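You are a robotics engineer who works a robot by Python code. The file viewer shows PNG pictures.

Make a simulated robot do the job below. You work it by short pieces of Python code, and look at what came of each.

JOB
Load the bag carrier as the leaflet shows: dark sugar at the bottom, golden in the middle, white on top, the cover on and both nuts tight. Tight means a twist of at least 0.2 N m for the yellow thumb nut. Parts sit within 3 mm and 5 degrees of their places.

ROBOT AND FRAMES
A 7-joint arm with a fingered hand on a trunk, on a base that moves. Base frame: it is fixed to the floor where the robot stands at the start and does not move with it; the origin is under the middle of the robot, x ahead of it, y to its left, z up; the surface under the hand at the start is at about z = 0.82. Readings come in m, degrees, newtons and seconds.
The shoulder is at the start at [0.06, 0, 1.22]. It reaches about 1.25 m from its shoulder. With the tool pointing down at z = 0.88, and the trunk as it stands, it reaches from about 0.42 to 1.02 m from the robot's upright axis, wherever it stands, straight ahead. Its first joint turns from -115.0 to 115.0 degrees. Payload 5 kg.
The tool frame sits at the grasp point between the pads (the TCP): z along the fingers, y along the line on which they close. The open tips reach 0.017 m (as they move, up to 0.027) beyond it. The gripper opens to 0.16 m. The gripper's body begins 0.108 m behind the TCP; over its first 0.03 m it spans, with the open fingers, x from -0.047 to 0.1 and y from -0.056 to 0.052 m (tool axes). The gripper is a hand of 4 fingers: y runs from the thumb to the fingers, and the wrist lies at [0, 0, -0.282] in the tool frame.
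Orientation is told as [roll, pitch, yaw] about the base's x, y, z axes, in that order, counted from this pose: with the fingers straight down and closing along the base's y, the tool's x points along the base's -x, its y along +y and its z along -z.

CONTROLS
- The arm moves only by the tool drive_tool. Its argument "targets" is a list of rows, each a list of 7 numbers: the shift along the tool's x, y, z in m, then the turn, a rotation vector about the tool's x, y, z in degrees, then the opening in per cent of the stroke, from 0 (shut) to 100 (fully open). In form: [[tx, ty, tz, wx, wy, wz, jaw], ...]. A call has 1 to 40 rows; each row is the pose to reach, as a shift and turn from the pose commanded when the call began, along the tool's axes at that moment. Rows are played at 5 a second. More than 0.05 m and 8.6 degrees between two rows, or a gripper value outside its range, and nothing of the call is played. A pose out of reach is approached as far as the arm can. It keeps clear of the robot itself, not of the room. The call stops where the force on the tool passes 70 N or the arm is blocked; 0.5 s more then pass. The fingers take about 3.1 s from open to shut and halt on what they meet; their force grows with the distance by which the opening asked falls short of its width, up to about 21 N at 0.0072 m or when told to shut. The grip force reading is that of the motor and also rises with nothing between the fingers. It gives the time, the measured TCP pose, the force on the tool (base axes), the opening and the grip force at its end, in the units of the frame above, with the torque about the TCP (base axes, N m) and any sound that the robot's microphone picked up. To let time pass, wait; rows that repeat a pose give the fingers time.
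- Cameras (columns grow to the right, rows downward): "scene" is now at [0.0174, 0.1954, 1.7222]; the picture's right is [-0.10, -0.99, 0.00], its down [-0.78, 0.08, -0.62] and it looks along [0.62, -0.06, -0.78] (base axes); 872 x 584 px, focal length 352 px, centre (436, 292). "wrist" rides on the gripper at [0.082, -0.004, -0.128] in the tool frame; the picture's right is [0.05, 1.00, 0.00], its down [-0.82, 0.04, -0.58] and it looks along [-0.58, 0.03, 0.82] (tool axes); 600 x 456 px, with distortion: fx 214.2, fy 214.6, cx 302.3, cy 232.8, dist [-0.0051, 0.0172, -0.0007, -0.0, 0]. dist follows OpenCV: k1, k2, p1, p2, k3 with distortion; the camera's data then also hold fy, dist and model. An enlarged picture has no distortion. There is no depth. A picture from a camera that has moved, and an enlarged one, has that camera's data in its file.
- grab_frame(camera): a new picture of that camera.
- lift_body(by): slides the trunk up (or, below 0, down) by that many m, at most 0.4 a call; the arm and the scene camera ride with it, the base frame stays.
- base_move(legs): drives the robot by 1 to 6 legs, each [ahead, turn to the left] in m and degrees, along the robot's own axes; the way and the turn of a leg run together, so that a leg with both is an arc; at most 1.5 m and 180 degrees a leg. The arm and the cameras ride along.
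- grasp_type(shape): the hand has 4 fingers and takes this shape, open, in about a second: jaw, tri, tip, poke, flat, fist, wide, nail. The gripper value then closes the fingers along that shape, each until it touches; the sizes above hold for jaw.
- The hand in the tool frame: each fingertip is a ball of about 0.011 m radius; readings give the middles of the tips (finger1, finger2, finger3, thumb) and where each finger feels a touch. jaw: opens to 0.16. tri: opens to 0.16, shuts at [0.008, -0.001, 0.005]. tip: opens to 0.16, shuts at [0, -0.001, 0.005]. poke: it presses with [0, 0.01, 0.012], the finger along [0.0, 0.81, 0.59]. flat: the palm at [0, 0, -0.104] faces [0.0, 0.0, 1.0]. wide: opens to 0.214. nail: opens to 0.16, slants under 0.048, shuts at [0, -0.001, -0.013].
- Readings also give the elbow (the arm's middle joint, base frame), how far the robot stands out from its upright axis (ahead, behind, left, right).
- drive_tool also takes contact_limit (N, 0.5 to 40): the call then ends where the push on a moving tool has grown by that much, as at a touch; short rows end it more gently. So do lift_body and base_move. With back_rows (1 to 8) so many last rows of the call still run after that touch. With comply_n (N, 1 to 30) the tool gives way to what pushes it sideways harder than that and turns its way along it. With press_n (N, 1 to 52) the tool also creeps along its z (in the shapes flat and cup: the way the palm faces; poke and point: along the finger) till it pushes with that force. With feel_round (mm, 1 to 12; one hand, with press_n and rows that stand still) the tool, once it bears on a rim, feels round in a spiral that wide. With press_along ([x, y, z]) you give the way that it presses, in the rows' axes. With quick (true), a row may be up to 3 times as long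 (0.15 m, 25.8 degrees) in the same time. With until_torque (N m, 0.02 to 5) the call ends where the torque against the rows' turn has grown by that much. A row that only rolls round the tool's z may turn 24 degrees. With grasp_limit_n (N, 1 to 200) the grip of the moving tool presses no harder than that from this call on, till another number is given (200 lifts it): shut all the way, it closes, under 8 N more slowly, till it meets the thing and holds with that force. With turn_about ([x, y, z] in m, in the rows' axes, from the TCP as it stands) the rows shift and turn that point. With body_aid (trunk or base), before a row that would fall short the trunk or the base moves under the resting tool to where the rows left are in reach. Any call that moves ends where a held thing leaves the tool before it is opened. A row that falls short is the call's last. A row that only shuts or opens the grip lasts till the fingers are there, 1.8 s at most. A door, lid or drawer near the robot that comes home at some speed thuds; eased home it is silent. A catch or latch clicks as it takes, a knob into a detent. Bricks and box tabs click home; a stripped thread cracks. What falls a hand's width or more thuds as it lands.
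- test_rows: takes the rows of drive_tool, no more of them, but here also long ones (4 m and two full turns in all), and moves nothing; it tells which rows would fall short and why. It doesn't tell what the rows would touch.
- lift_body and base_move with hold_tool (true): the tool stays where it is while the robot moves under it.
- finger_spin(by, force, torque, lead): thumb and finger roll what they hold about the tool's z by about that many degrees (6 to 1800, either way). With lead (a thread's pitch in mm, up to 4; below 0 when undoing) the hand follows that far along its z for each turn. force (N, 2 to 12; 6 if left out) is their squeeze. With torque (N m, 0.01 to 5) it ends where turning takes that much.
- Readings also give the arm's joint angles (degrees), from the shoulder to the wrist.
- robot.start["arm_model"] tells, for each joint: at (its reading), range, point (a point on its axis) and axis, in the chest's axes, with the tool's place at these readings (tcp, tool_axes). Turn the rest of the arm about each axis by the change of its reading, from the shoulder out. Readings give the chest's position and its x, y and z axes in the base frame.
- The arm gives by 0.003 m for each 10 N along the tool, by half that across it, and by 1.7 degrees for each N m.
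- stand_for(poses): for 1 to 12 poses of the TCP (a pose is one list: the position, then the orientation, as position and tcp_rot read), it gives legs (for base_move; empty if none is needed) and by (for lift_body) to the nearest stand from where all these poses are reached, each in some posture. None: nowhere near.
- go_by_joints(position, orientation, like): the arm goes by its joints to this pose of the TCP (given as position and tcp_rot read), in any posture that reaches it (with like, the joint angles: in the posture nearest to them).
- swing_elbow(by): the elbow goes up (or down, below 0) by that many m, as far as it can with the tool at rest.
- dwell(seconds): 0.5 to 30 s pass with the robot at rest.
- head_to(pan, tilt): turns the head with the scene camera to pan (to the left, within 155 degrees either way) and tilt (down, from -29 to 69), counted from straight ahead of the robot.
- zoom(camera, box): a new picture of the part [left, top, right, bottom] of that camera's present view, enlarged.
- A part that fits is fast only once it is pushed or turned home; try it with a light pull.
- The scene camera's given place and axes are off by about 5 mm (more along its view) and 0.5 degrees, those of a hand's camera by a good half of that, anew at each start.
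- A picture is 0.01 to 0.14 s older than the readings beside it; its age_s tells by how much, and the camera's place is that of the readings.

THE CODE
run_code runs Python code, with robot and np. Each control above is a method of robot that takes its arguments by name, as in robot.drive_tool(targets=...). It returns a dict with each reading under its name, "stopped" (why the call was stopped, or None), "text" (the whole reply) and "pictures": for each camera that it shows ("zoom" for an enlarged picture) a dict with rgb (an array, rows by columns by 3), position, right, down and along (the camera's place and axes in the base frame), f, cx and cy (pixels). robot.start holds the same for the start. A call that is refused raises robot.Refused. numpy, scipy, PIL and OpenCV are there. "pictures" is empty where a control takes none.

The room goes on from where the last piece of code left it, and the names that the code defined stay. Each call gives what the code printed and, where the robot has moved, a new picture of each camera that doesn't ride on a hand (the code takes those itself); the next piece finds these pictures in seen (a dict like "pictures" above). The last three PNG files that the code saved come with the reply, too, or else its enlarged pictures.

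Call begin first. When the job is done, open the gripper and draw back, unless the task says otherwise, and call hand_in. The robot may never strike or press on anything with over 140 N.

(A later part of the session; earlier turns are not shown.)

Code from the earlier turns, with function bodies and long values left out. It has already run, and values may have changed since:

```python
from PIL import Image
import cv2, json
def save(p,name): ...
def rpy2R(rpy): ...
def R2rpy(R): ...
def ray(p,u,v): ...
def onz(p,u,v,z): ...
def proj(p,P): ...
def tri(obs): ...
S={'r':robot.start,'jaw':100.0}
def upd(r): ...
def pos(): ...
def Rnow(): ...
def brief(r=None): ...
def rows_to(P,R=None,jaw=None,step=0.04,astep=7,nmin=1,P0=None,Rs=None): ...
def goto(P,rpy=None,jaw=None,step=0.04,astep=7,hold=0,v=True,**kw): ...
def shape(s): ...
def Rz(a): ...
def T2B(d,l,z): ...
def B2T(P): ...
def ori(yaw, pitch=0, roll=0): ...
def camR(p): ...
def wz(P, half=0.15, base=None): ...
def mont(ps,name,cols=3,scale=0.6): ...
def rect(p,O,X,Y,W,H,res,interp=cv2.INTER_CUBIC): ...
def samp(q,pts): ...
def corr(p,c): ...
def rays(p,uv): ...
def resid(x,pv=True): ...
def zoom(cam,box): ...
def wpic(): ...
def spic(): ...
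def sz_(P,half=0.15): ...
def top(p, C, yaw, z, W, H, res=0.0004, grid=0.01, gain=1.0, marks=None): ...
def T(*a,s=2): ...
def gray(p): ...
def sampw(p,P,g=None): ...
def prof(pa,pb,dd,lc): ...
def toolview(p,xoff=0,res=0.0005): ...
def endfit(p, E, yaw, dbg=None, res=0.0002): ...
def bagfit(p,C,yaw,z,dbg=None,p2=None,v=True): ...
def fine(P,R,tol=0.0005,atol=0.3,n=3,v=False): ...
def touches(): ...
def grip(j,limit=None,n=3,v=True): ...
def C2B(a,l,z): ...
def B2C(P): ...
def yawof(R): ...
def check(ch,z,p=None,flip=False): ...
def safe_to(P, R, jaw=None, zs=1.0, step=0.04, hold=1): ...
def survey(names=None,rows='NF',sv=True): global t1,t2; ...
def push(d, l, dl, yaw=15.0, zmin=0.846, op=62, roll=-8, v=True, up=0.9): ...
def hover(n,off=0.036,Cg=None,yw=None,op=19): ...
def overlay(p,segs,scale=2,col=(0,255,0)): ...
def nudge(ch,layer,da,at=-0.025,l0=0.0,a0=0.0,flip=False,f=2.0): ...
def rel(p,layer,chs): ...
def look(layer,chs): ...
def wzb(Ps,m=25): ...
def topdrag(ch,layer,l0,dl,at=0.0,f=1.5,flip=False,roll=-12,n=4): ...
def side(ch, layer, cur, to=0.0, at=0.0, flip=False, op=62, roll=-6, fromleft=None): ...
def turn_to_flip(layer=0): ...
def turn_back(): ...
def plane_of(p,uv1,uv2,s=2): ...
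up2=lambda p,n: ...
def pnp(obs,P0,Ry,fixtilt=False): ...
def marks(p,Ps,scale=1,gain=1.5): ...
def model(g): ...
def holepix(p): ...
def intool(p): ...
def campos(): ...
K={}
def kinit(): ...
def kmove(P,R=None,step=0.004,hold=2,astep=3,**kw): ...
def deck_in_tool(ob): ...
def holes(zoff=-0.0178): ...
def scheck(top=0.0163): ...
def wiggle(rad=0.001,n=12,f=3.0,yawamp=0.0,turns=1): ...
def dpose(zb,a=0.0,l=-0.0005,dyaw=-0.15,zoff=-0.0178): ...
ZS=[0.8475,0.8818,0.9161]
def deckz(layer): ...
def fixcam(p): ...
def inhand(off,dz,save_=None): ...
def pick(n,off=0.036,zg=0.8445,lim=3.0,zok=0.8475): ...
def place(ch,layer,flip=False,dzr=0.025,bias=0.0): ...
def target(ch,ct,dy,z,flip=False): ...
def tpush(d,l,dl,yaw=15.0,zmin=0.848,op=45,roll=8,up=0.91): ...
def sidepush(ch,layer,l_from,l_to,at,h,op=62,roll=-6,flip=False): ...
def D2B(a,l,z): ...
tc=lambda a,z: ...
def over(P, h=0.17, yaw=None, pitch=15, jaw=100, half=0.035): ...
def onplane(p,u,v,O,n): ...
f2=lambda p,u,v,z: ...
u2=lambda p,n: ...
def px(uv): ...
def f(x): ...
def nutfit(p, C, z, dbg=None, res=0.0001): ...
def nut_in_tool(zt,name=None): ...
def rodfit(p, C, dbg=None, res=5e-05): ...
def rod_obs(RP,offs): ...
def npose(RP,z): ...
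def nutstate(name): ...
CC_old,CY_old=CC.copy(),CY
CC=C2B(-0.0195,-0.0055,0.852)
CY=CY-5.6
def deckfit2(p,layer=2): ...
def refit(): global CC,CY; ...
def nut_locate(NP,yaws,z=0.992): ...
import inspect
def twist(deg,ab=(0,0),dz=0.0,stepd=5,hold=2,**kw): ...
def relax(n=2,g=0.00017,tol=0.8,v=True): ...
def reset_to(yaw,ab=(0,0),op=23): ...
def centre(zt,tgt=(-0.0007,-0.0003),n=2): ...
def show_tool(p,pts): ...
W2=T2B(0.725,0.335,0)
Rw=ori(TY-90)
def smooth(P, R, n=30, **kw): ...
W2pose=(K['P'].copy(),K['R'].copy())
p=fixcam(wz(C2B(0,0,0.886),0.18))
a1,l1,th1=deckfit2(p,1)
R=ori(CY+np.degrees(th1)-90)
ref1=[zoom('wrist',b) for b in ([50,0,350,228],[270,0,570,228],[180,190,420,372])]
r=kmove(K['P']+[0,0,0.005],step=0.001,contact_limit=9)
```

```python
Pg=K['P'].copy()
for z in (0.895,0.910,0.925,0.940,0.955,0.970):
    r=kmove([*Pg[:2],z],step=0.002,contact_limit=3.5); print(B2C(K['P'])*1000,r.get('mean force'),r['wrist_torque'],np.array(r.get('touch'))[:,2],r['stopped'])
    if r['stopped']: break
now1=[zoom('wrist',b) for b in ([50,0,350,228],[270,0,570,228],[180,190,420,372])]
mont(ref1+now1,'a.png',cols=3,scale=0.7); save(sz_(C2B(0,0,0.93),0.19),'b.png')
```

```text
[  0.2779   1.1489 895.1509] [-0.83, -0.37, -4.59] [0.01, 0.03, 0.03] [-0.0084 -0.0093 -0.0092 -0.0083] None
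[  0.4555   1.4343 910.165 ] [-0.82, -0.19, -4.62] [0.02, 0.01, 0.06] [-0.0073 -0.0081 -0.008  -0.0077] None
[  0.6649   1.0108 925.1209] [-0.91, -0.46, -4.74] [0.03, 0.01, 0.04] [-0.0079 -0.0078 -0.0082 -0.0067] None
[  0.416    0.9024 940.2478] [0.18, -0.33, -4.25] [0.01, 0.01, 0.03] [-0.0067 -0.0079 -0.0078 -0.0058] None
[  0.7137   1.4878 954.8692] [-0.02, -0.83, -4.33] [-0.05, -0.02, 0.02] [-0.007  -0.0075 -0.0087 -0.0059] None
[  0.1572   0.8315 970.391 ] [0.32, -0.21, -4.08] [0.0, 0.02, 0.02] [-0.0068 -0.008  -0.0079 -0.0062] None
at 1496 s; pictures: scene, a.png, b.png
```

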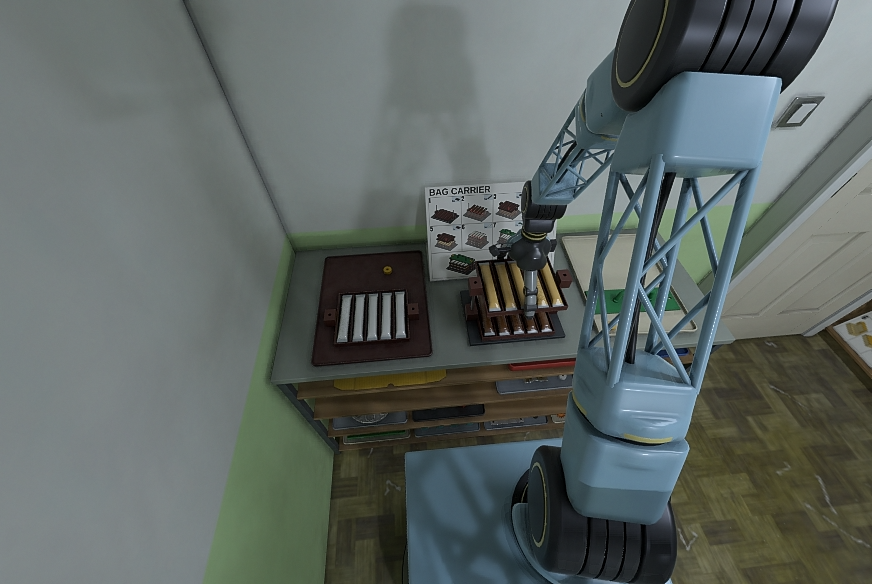

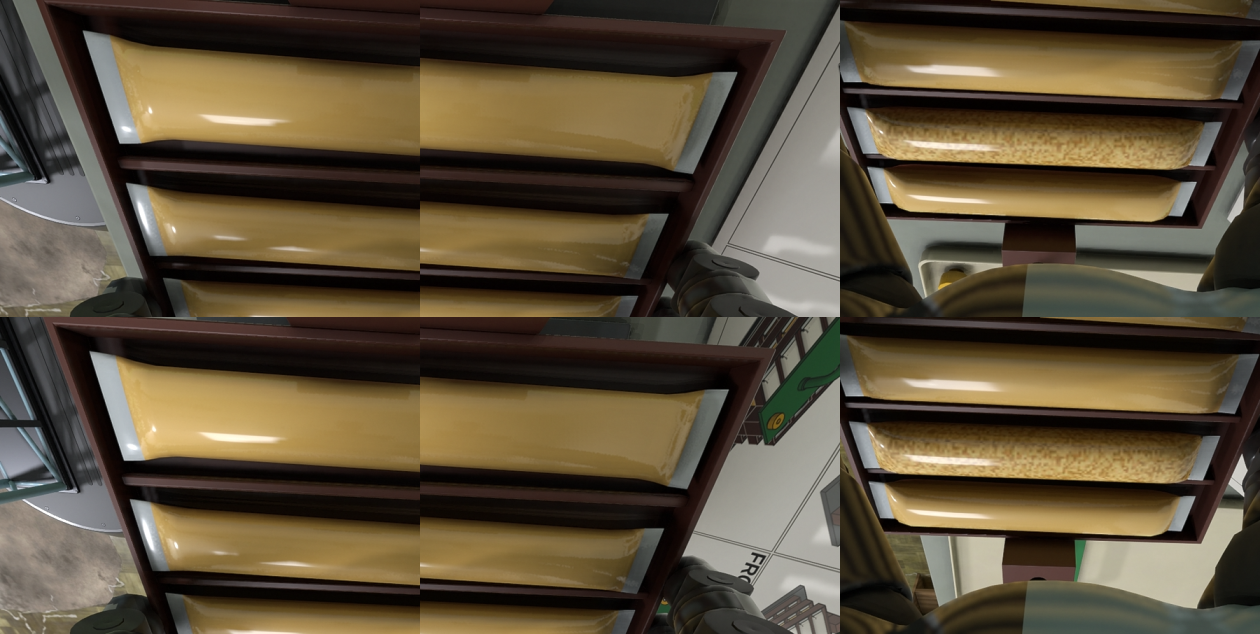

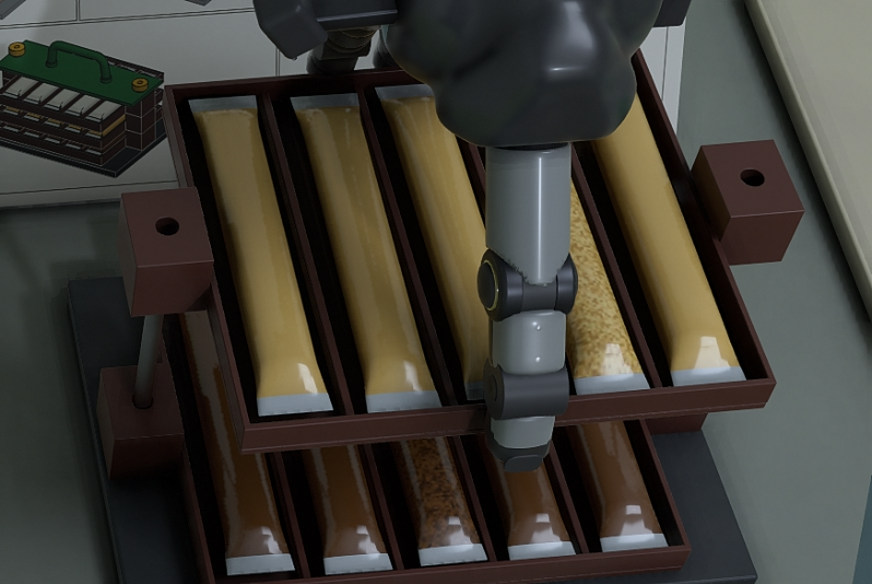

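```python
goto(pos()+[0,0,0.018],step=0.006,v=False)
smooth([*W2pose[0][:2],0.985],Rw,n=30)
smooth([*W2pose[0][:2],0.885],Rw,n=14)
kinit(); r=kmove([*W2pose[0][:2],0.877],Rw,step=0.002,contact_limit=3); brief(r)
mont([sz_(T2B(0.725,0.335+s*0.123,0.86),0.07) for s in (1,-1)],'a.png',cols=2,scale=1)
```

```text
t 1503.9 pos [0.6183, 0.5064, 0.9822] rot [-0.1, -0.1, -75.6] F [-1.1, 0.8, -4.9] T [-0.02, 0.0, 0.0] w 0.1878 ff 18.1 stop None
    {'touch': [[0.0301, 0.0907, -0.0077], [-0.0002, 0.0929, -0.0075], [-0.0298, 0.0921, -0.0077], [-0.0006, -0.0941, -0.006]], "joints allow a turn about the tool's z of": [190.0, -250.0]}
t 1507.0 pos [0.6199, 0.503, 0.8855] rot [-0.1, -0.1, -75.6] F [-0.4, -0.2, -4.4] T [0.03, -0.04, -0.01] w 0.1878 ff 18.6 stop None
    {'touch': [[0.0304, 0.0902, -0.0072], [-0.0002, 0.0908, -0.0069], [-0.0304, 0.0919, -0.0079], [0.0006, -0.0955, -0.0058]], "joints allow a turn about the tool's z of": [190.0, -250.0]}
t 1508.6 pos [0.6174, 0.5055, 0.8766] rot [-0.1, -0.1, -75.6] F [-0.2, 0.6, -4.7] T [0.01, -0.06, 0.03] w 0.1878 ff 17.8 stop None
    {'mean force': [0.09, -0.73, -4.42], 'touch': [[0.0299, 0.0911, -0.0069], [0.0002, 0.0909, -0.0073], [-0.0299, 0.0922, -0.0073], [0.0002, -0.0951, -0.0055]], "joints allow a turn about the tool's z of": [190.0, -250.0]}
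at 1509 s; pictures: scene, a.png
```

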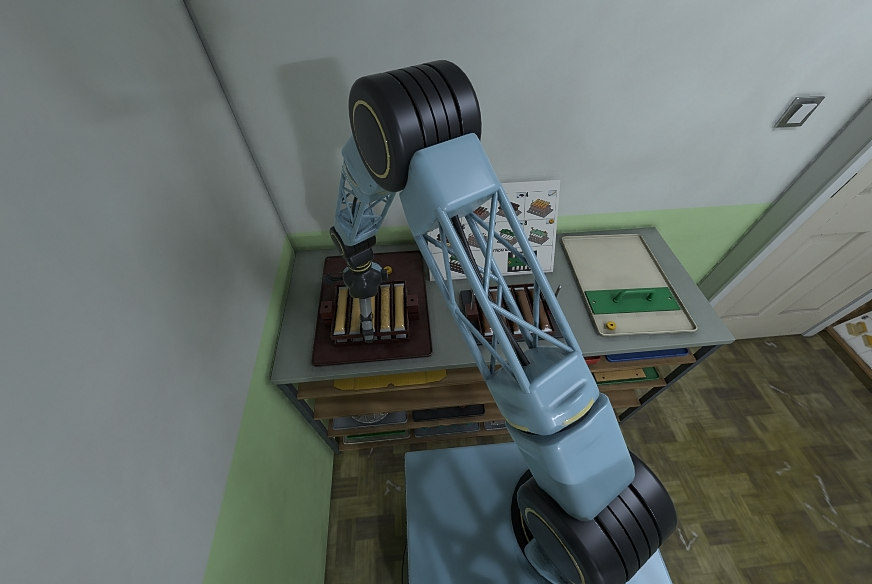

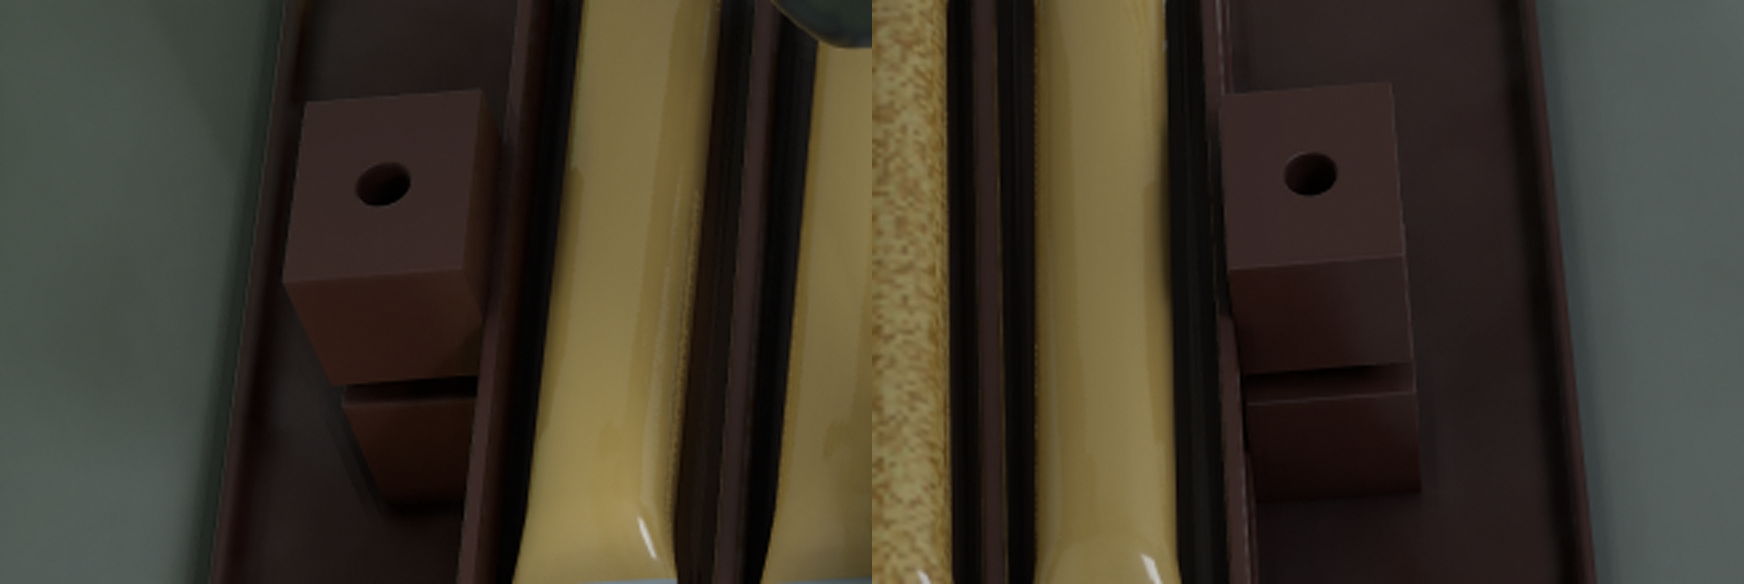

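```python
r=kmove([*W2pose[0][:2],0.865],Rw,step=0.0007,contact_limit=4.5); brief(r)
r=upd(robot.dwell(seconds=0.6)); brief(r)
if r['mean force'][2]<-1.5:
    r=kmove(K['P']+[0,0,-0.001],step=0.0005); brief(r)
W1pose=(K['P'].copy(),K['R'].copy())
grip(86,n=2,v=False); r=grip(96,n=3)
save(sz_(np.r_[W2[:2],0.86],0.22),'a.png')
goto(pos()+[0,0,0.03],step=0.006,v=False); goto([*pos()[:2],1.06],step=0.03,v=False)
goto(T2B(0.72,0.1,1.09),ori(CY-45,10),v=False); shape('jaw')
p,E=look(0,[-2,-1,0,1,2])
```

```text
t 1512.4 pos [0.6179, 0.5062, 0.8687] rot [0.4, -0.1, -75.5] F [-0.4, -0.9, -3.7] T [0.05, 0.03, 0.01] w 0.1876 ff 17.8 stop stopped in row 16: the force on the tool changed by as much as was asked; the commanded pose now lies on the row's line, as far along as the tool got
    {'touch': [[0.0306, 0.0912, -0.0072], [-0.0003, 0.0912, -0.0075], [-0.0296, 0.0923, -0.0069], [0.0004, -0.0948, -0.0057]], "joints allow a turn about the tool's z of": [190.0, -250.0], 'stopped in row 16': "the force on the tool changed by as much as was asked; the commanded pose now lies on the row's line, as far along as the tool got"}
t 1513.0 pos [0.618, 0.5062, 0.8688] rot [0.4, -0.1, -75.5] F [-0.1, -0.1, -4.3] T [0.0, 0.0, 0.01] w 0.1876 ff 17.8 stop None
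    {'mean force': [-0.05, -0.1, -4.15], 'touch': [[0.0294, 0.0909, -0.0067], [-0.0002, 0.0912, -0.0068], [-0.0294, 0.0921, -0.0069], [-0.0005, -0.095, -0.0057]]}
t 1513.8 pos [0.6182, 0.5061, 0.8684] rot [0.3, -0.1, -75.4] F [0.1, 0.2, -0.3] T [0.06, 0.1, 0.0] w 0.1881 ff 17.7 stop None
    {'mean force': [-0.26, -0.67, -0.33], 'touch': [[0.0293, 0.0909, -0.0064], [0.0004, 0.0906, -0.0066], [-0.0296, 0.0923, -0.0072], [0.0004, -0.0943, -0.005]], "joints allow a turn about the tool's z of": [190.0, -250.0]}
t 1516.9 pos [0.6183, 0.5066, 0.8687] rot [0.5, -0.1, -75.5] F [0.8, 0.5, 0.3] T [0.01, 0.0, 0.0] w 0.2053 ff 0.0 stop None
    {'mean force': [-0.07, -0.18, -0.21], "joints allow a turn about the tool's z of": [190.0, -250.0]}
    tips [[0.0306, 0.1144, -0.0096], [0.0, 0.1124, -0.0092], [-0.0304, 0.1125, -0.0092], [-0.0001, -0.115, -0.0124]]
deck: along -0.5 across 1.0 yaw -0.12 inner 179.8 x 209.8
  channel -2 vs deck: along -4.4 across -1.9 yaw -0.59
  channel -1 vs deck: along -4.5 across -1.2 yaw -0.40
  channel  0 vs deck: along -1.8 across -2.0 yaw 0.40
  channel  1 vs deck: along -2.3 across -2.3 yaw -0.66
  channel  2 vs deck: along 1.8 across -1.0 yaw -0.65
at 1525 s; pictures: scene, a.png, c.png
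```

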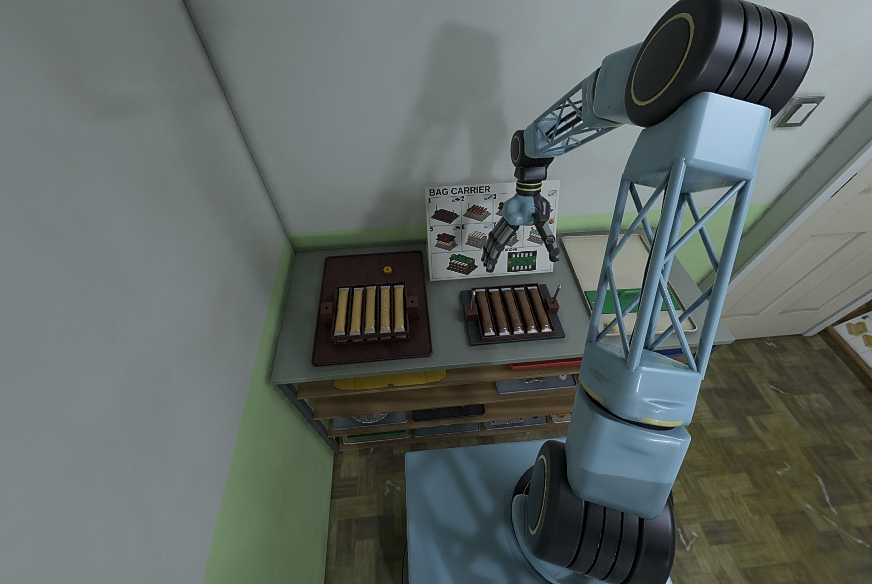

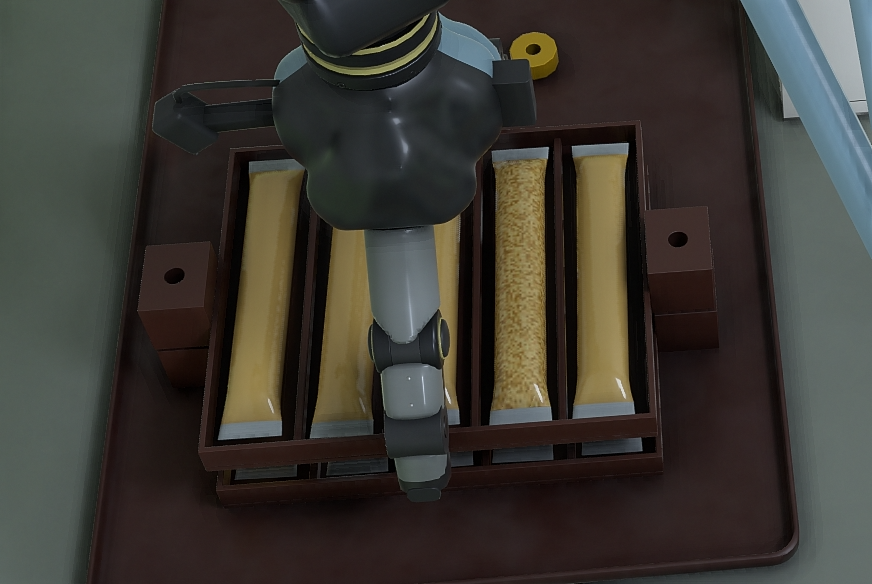

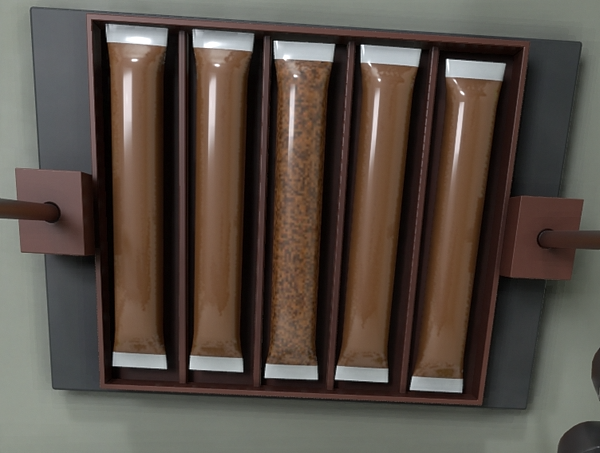

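```python
goto(T2B(0.62,0.25,1.1),ori(CY,0),v=False,hold=1)
for nm,b in (('a.png',[424,183,494,230]),('b.png',[490,178,564,228]),('c.png',[424,222,564,284])):
    im=zoom('scene',b)['rgb']; Image.fromarray(cv2.resize(im,None,fx=1.4,fy=1.4,interpolation=cv2.INTER_CUBIC)).save(nm)
```

```text
at 1528 s; pictures: scene, a.png, b.png, c.png
```

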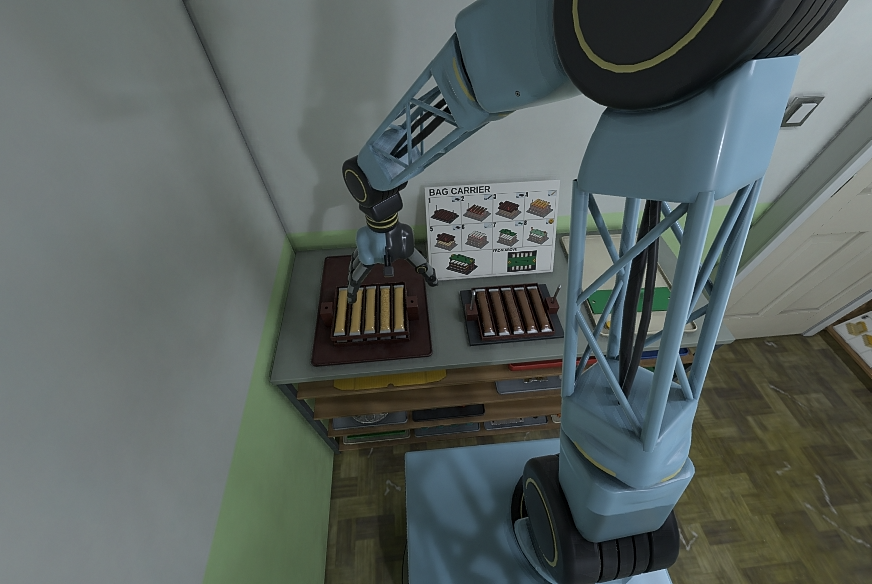

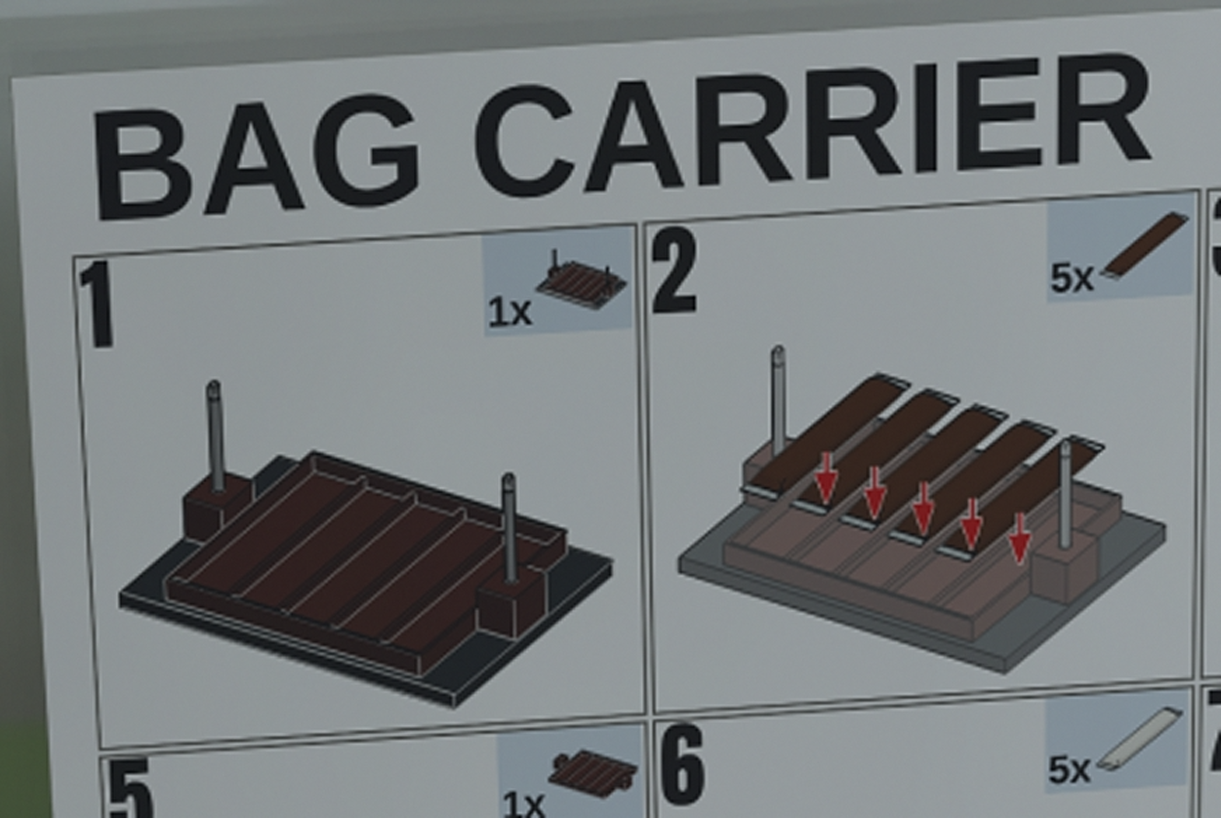

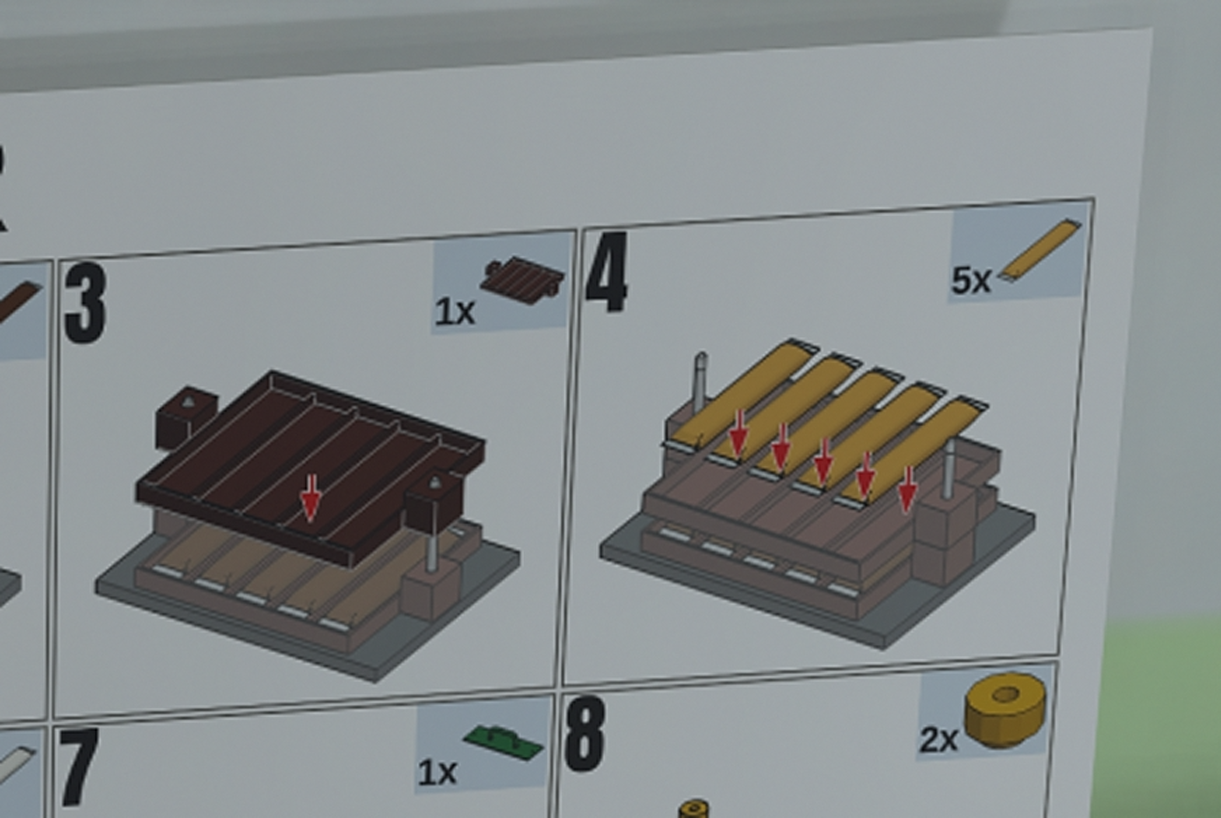

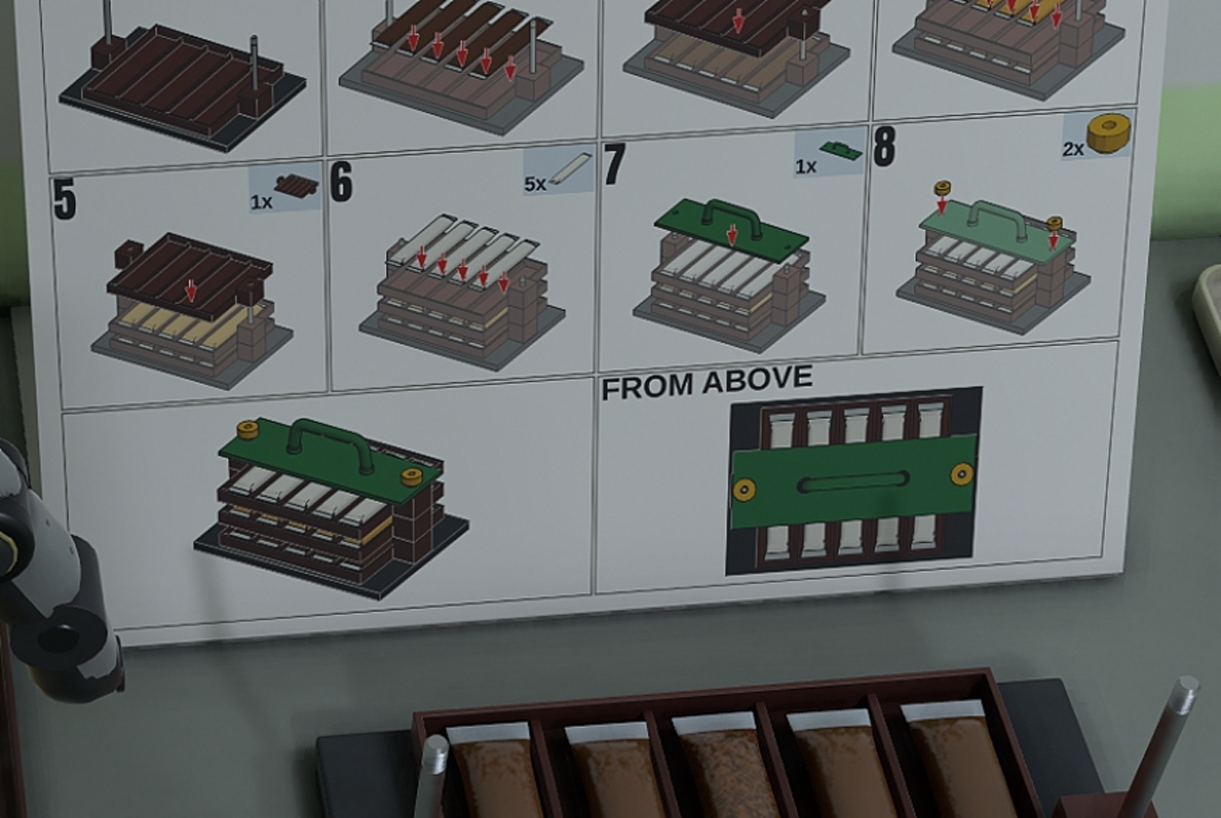

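```python
def refit0(layer=0,n=3,chs=(-2,-1,0,1,2)):
    global CC,CY
    goto(C2B(0.035,0,1.05+0.03*layer),ori(CY,20),jaw=100,hold=3,v=False); kinit()
    while S['r']['grip_width']<0.155: goto(pos(),hold=2,v=False); kinit()
    for k in range(n): kmove(K['P']+[0,0,0.002*(-1)**k])
    p=fixcam(wz(C2B(0,0,ZS[layer]),0.175))
    for i in range(2):
        a,l,th=deckfit2(p,layer); CC=C2B(a,l,0.852); CY=CY+np.degrees(th)
    E=rel(p,layer,chs); print(CC,CY,'moved',np.linalg.norm((CC-CC_old)[:2]),CY-CY_old); save(p,'c.png'); return p,E
CC_top,CY_top=CC.copy(),CY
p,E=refit0()
nudge(-1,0,0.0052,at=-0.025,l0=E[-1][1],a0=E[-1][0])
nudge(-2,0,0.0052,at=-0.036,l0=E[-2][1],a0=E[-2][0])
p,E=look(0,[-2,-1,0,1,2])
```

```text
deck: along -0.7 across 1.1 yaw -0.12 inner 179.5 x 209.6
deck: along 0.0 across 0.0 yaw -0.00 inner 179.5 x 209.6
deck: along -0.0 across 0.0 yaw -0.00 inner 179.5 x 209.6
  channel -2 vs deck: along -4.4 across -1.8 yaw -0.66
  channel -1 vs deck: along -4.5 across -1.3 yaw -0.42
  channel  0 vs deck: along -1.8 across -2.0 yaw 0.40
  channel  1 vs deck: along -2.3 across -2.4 yaw -0.67
  channel  2 vs deck: along 1.8 across -1.1 yaw -0.63
[0.7012 0.0903 0.852 ] 15.249853832423675 moved 0.01953256496247783 -5.75328979333996
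end0 -88.2 q 0.86
hand [ 4.5497 -1.4972  0.0857] [-0.6, -0.1, 2.4] bag moved -0.2 q 0.89
hand [ 9.6395 -0.6768  1.8432] [-1.5, 0.9, 1.7] bag moved 1.9 q 0.94
hand [11.6412  0.0398  1.1584] [-8.7, 3.0, 2.5] bag moved 2.4 q 0.94
hand [14.6272 -0.6535  1.1586] [-9.2, 2.7, 3.4] bag moved 4.6 q 0.94
end0 -85.5 q 0.86
hand [ 5.9116 -2.6482  0.9   ] [0.0, 1.0, 1.6] bag moved 1.4 q 0.91
hand [ 9.8846 -1.762   0.3   ] [0.8, -0.4, 0.5] bag moved 1.8 q 0.94
hand [13.884  -1.9195  1.1   ] [-0.8, -0.1, 0.2] bag moved 3.8 q 0.94
hand [14.4365 -1.0336 -0.1   ] [-0.2, 0.7, 3.3] bag moved 2.6 q 0.94
hand [17.8    -2.6821  0.9999] [0.0, -0.7, 2.6] bag moved 5.2 q 0.95
deck: along 1.6 across -2.0 yaw 0.95 inner 179.4 x 209.4
  channel -2 vs deck: along -0.0 across -2.1 yaw -0.49
  channel -1 vs deck: along -1.2 across -0.5 yaw -0.54
  channel  0 vs deck: along -2.0 across -1.9 yaw 0.40
  channel  1 vs deck: along -2.3 across -2.4 yaw -0.65
  channel  2 vs deck: along 1.8 across -1.1 yaw -0.61
at 1573 s; pictures: scene, b.png, c.png
```

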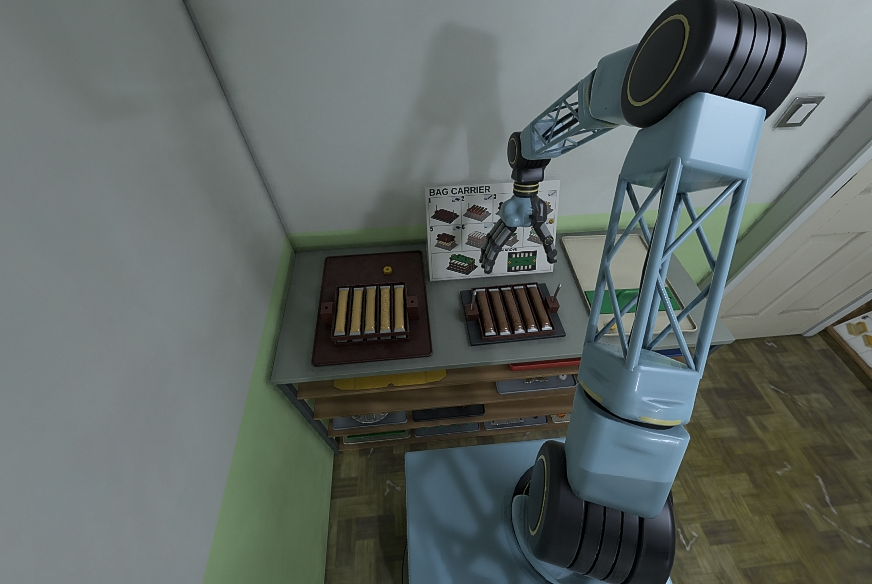

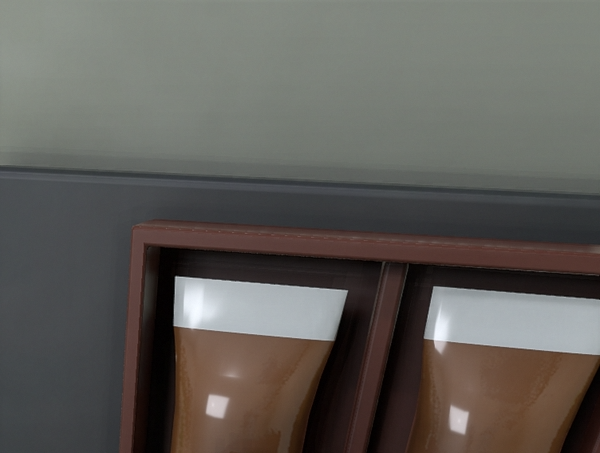

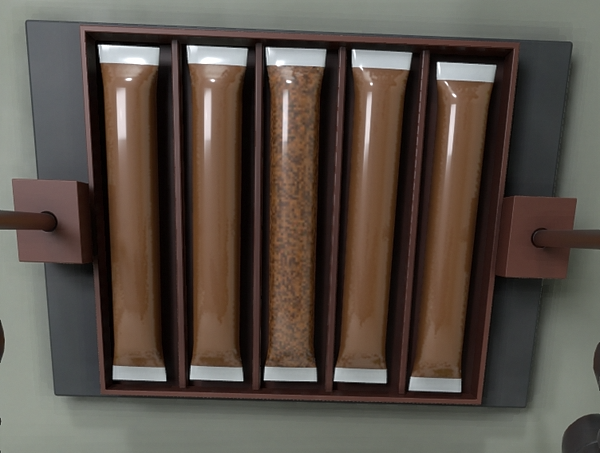

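```python
src=inspect.getsource(nudge).replace("        rem=da-(e-e0)\n","        rem=da-(e-e0)\n        if np.hypot(*r['wrist_force'][:2])>3.5: print('side force, stop'); break\n")
exec(src); nudge_src=src
p,E=refit0()
nudge(0,0,0.0028,at=-0.025,l0=E[0][1],a0=E[0][0])
turn_to_flip()
nudge(1,0,0.003,at=0.034,l0=E[1][1],a0=E[1][0],flip=True)
nudge(2,0,-0.0025,at=0.042,l0=E[2][1],a0=E[2][0],flip=True)
turn_back()
p,E=refit0()
```

```text
deck: along 1.7 across -1.4 yaw 0.83 inner 179.2 x 209.3
deck: along 0.0 across 0.0 yaw -0.00 inner 179.2 x 209.2
deck: along -0.0 across 0.0 yaw 0.00 inner 179.2 x 209.2
  channel -2 vs deck: along -0.1 across -2.1 yaw -0.52
  channel -1 vs deck: along -1.3 across -0.5 yaw -0.56
  channel  0 vs deck: along -2.1 across -1.9 yaw 0.37
  channel  1 vs deck: along -2.4 across -2.5 yaw -0.65
  channel  2 vs deck: along 1.8 across -1.3 yaw -0.61
[0.7032 0.0894 0.852 ] 16.075843728871458 moved 0.01844138532262351 -4.927299896892176
end0 -86.7 q 0.94
hand [2.9116 0.5016 1.    ] [-0.9, -1.1, 2.7] bag moved 0.6 q 0.94
hand [5.912  0.8793 1.5   ] [0.2, -0.1, 0.4] bag moved 0.7 q 0.94
hand [ 7.8452 -0.7185  2.1   ] [-0.9, -0.5, 2.4] bag moved 0.3 q 0.94
hand [9.0663 0.9134 0.8   ] [0.7, 0.0, 2.9] bag moved 1.1 q 0.94
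hand [12.0374  0.467   0.2   ] [0.1, 0.3, 1.2] bag moved 2.5 q 0.95
end0 79.5 q 0.94
hand [ 2.3762 -0.0604 -0.5   ] [-0.1, -0.5, 1.5] bag moved 0.6 q 0.95
hand [ 5.7964 -0.1093  0.7   ] [-0.9, -0.6, 1.1] bag moved 2.7 q 0.95
end0 85.7 q 0.94
hand [-3.1336 -0.7621  1.    ] [0.6, 0.6, 2.2] bag moved -1.9 q 0.91
hand [-3.0488  0.2542  0.2   ] [-1.3, 0.4, 0.6] bag moved -2.7 q 0.93
deck: along -0.7 across -0.6 yaw 0.12 inner 179.5 x 209.5
deck: along -0.0 across -0.0 yaw 0.00 inner 179.5 x 209.5
deck: along -0.0 across -0.0 yaw 0.00 inner 179.5 x 209.5
  channel -2 vs deck: along -0.1 across -2.2 yaw -0.49
  channel -1 vs deck: along -1.3 across -0.5 yaw -0.56
  channel  0 vs deck: along -0.7 across -1.9 yaw 0.42
  channel  1 vs deck: along -1.3 across -2.4 yaw -0.57
  channel  2 vs deck: along -0.1 across -4.4 yaw -0.74
[0.7027 0.0887 0.852 ] 16.19295278619589 moved 0.01931264414164778 -4.8101908395677455
at 1638 s; pictures: scene, b.png, c.png
```

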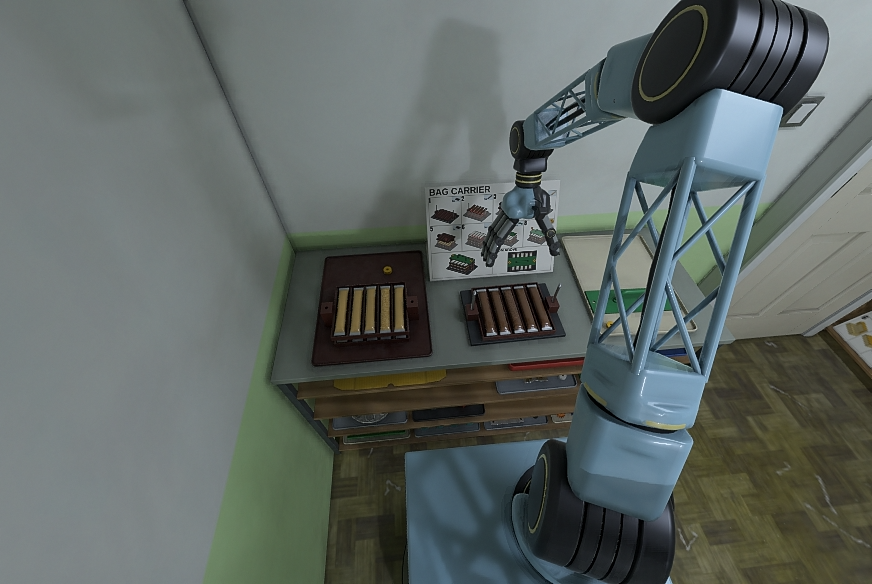

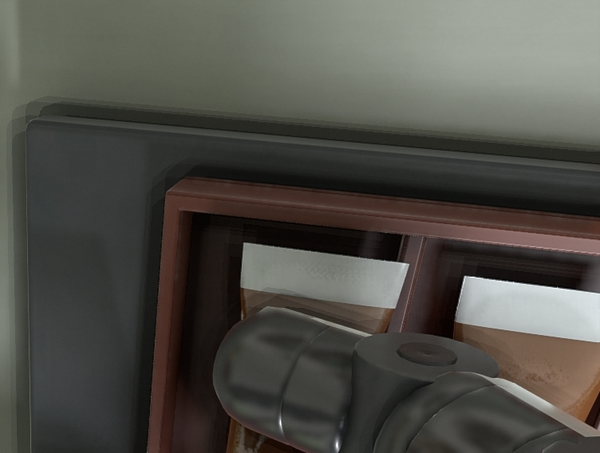

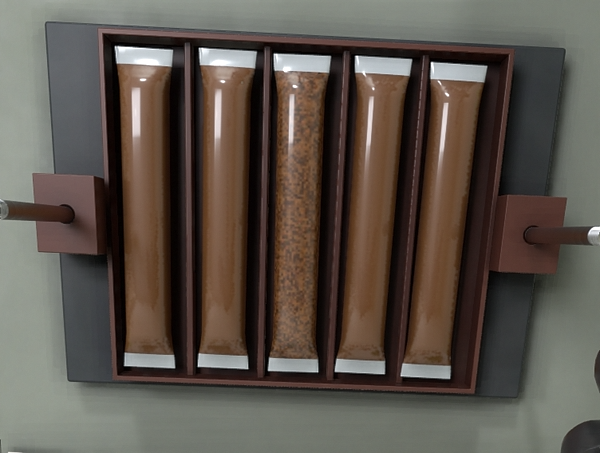

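```python
def lookf(layer,chs=(-2,-1,0,1,2),upd_=False):
    global CC,CY
    safe_to(C2B(-0.035,0,1.05+0.03*layer),ori(CY-180,20),jaw=100,hold=3)
    while S['r']['grip_width']<0.155: goto(pos(),hold=2,v=False)
    p=wz(C2B(0,0,ZS[layer]),0.175); save(p,'c.png'); return p,rel(p,layer,chs)
turn_to_flip()
sidepush(2,0,-0.0243,-0.0187,0.022,0.0145,op=62,flip=True)
p,E=lookf(0)
```

```text
ball [ 22.1812 -24.5295  14.7999] [0.0001 0.06   0.0074]
ball [ 22.4373 -19.0646  14.405 ] [0.01, -0.05, 0.38] None
deck: along -0.0 across -0.5 yaw -0.06 inner 178.9 x 208.9
  channel -2 vs deck: along -0.1 across -2.0 yaw -0.51
  channel -1 vs deck: along -1.3 across -0.4 yaw -0.55
  channel  0 vs deck: along -0.7 across -1.9 yaw 0.42
  channel  1 vs deck: along -1.4 across -2.5 yaw -0.57
  channel  2 vs deck: along -0.5 across 0.9 yaw 0.41
at 1661 s; pictures: scene, c.png
```

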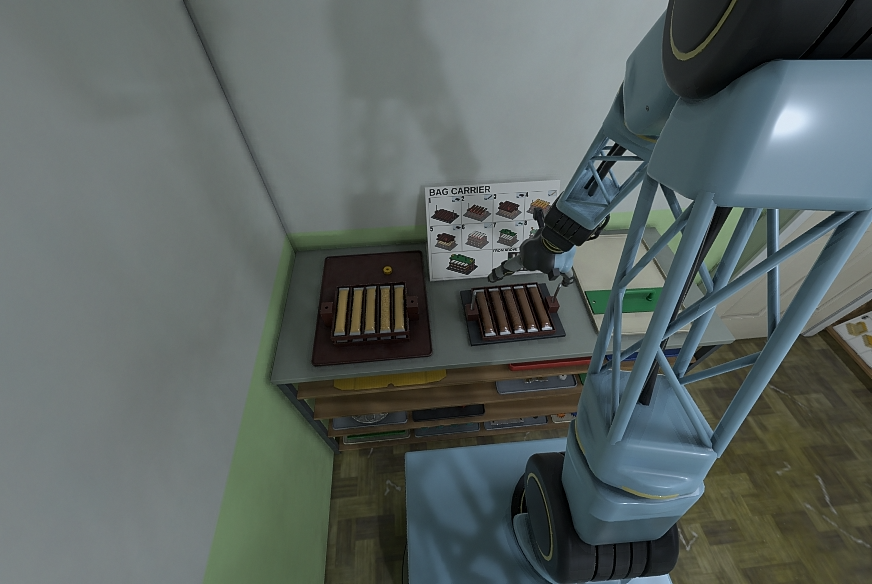

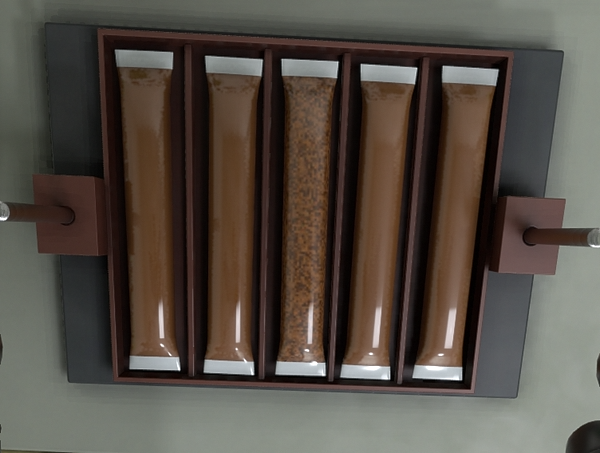

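```python
sidepush(1,0,-0.0231,-0.0198,0.022,0.0145,op=75,flip=True)
sidepush(0,0,-0.0221,-0.0198,0.024,0.0145,op=45,flip=True)
p,E=lookf(0)
```

```text
ball [ 22.6664 -22.9336  14.256 ] [0.0008 0.0694 0.0066]
ball [ 22.5103 -19.5774  14.4203] [-0.1, 0.14, 0.26] None
ball [ 24.0663 -22.1755  15.1099] [-0.0006  0.0457  0.0058]
ball [ 24.1844 -20.1981  15.0431] [-0.38, 0.01, -0.01] None
deck: along -1.0 across -1.3 yaw 0.02 inner 180.2 x 210.3
  channel -2 vs deck: along -0.1 across -2.5 yaw -0.48
  channel -1 vs deck: along -1.3 across -0.6 yaw -0.52
  channel  0 vs deck: along -0.7 across -1.4 yaw 0.50
  channel  1 vs deck: along -1.3 across 0.2 yaw 0.34
  channel  2 vs deck: along -0.5 across 1.4 yaw 0.40
at 1695 s; pictures: scene, c.png
```

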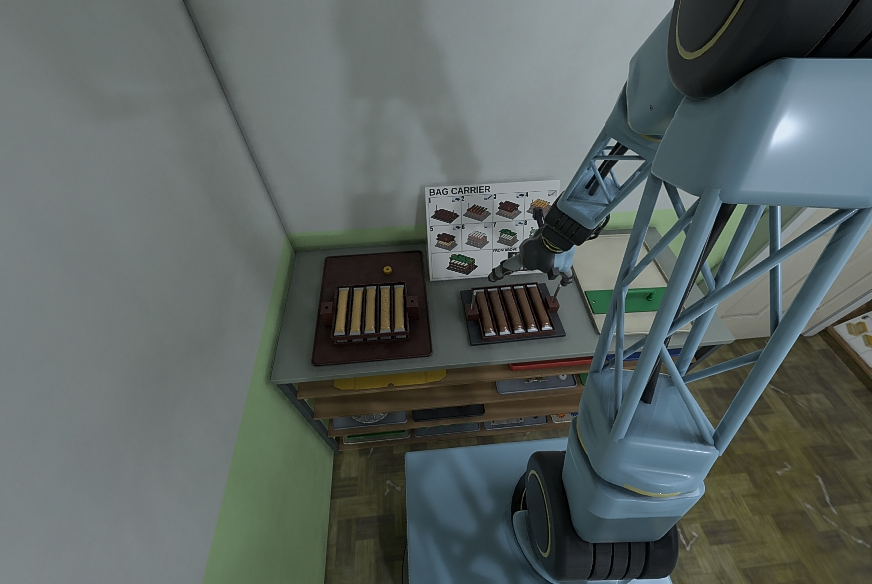

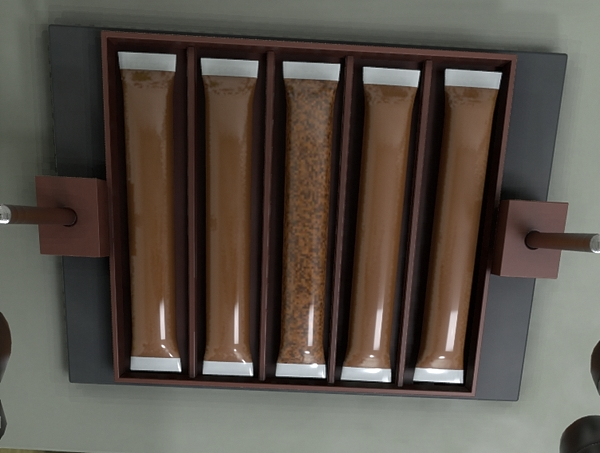

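```python
src=inspect.getsource(deckfit2).replace("    return a,l,th","    global DSC; DSC=(np.mean(l_)-np.mean(r_))/0.2091\n    return a,l,th"); exec(src); deckfit=deckfit2
def rel(p,layer,chs):
    a,l,th=deckfit2(p,layer); E={}
    for ch in chs:
        Cb,y=bagfit(p,C2B(0,ch*0.0418,0),CY,ZS[layer],v=False); e=B2C(Cb)
        E[ch]=(e[0]-a+th*ch*0.0418,(e[1]-l)/DSC-ch*0.0418,y-CY-np.degrees(th))
        print('  channel %2d vs deck: along %.1f across %.1f yaw %.2f  (%.1f)'%(ch,E[ch][0]*1000,E[ch][1]*1000,E[ch][2],np.hypot(*E[ch][:2])*1000))
    return E
sidepush(0,0,-0.0221,-0.0190,0.024,0.0145,op=45,flip=True)
sidepush(-2,0,-0.0235,-0.0180,0.066,0.0165,op=62,flip=True)
p,E=lookf(0)
```

```text
ball [ 24.3618 -22.2698  14.1342] [0.0002 0.0456 0.005 ]
ball [ 24.2631 -18.9367  14.4025] [0.04, -0.43, 0.82] [None, None, [-0.0294, 0.0411, 0.0143], None]
t 1722.6 pos [0.7794, 0.0614, 0.8766] rot [-6.0, -0.1, -163.9] F [0.4, 0.2, 2.1] T [-0.04, 0.0, -0.03] w 0.0983 ff 0.1 stop stopped in row 4: the force on the tool changed by as much as was asked; the commanded pose now lies on the row's line, as far along as the tool got
    {'touch': [None, [0.0007, 0.0621, 0.0185], None, None], "joints allow a turn about the tool's z of": [150.0, -290.0], 'stopped in row 4': "the force on the tool changed by as much as was asked; the commanded pose now lies on the row's line, as far along as the tool got"}
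ball [ 66.4943 -23.5371  17.3042] [-0.0001  0.0599  0.006 ]
ball [ 66.8358 -18.3601  16.9553] [0.25, -0.02, 0.24] None
deck: along -0.3 across -1.1 yaw -0.05 inner 179.7 x 209.7
  channel -2 vs deck: along -0.1 across -2.0 yaw -0.41  (2.0)
  channel -1 vs deck: along -1.3 across -0.3 yaw -0.56  (1.3)
  channel  0 vs deck: along -0.2 across 0.3 yaw 0.58  (0.4)
  channel  1 vs deck: along -1.2 across -0.0 yaw 0.32  (1.2)
  channel  2 vs deck: along -0.5 across 1.0 yaw 0.41  (1.1)
at 1729 s; pictures: scene, c.png
```

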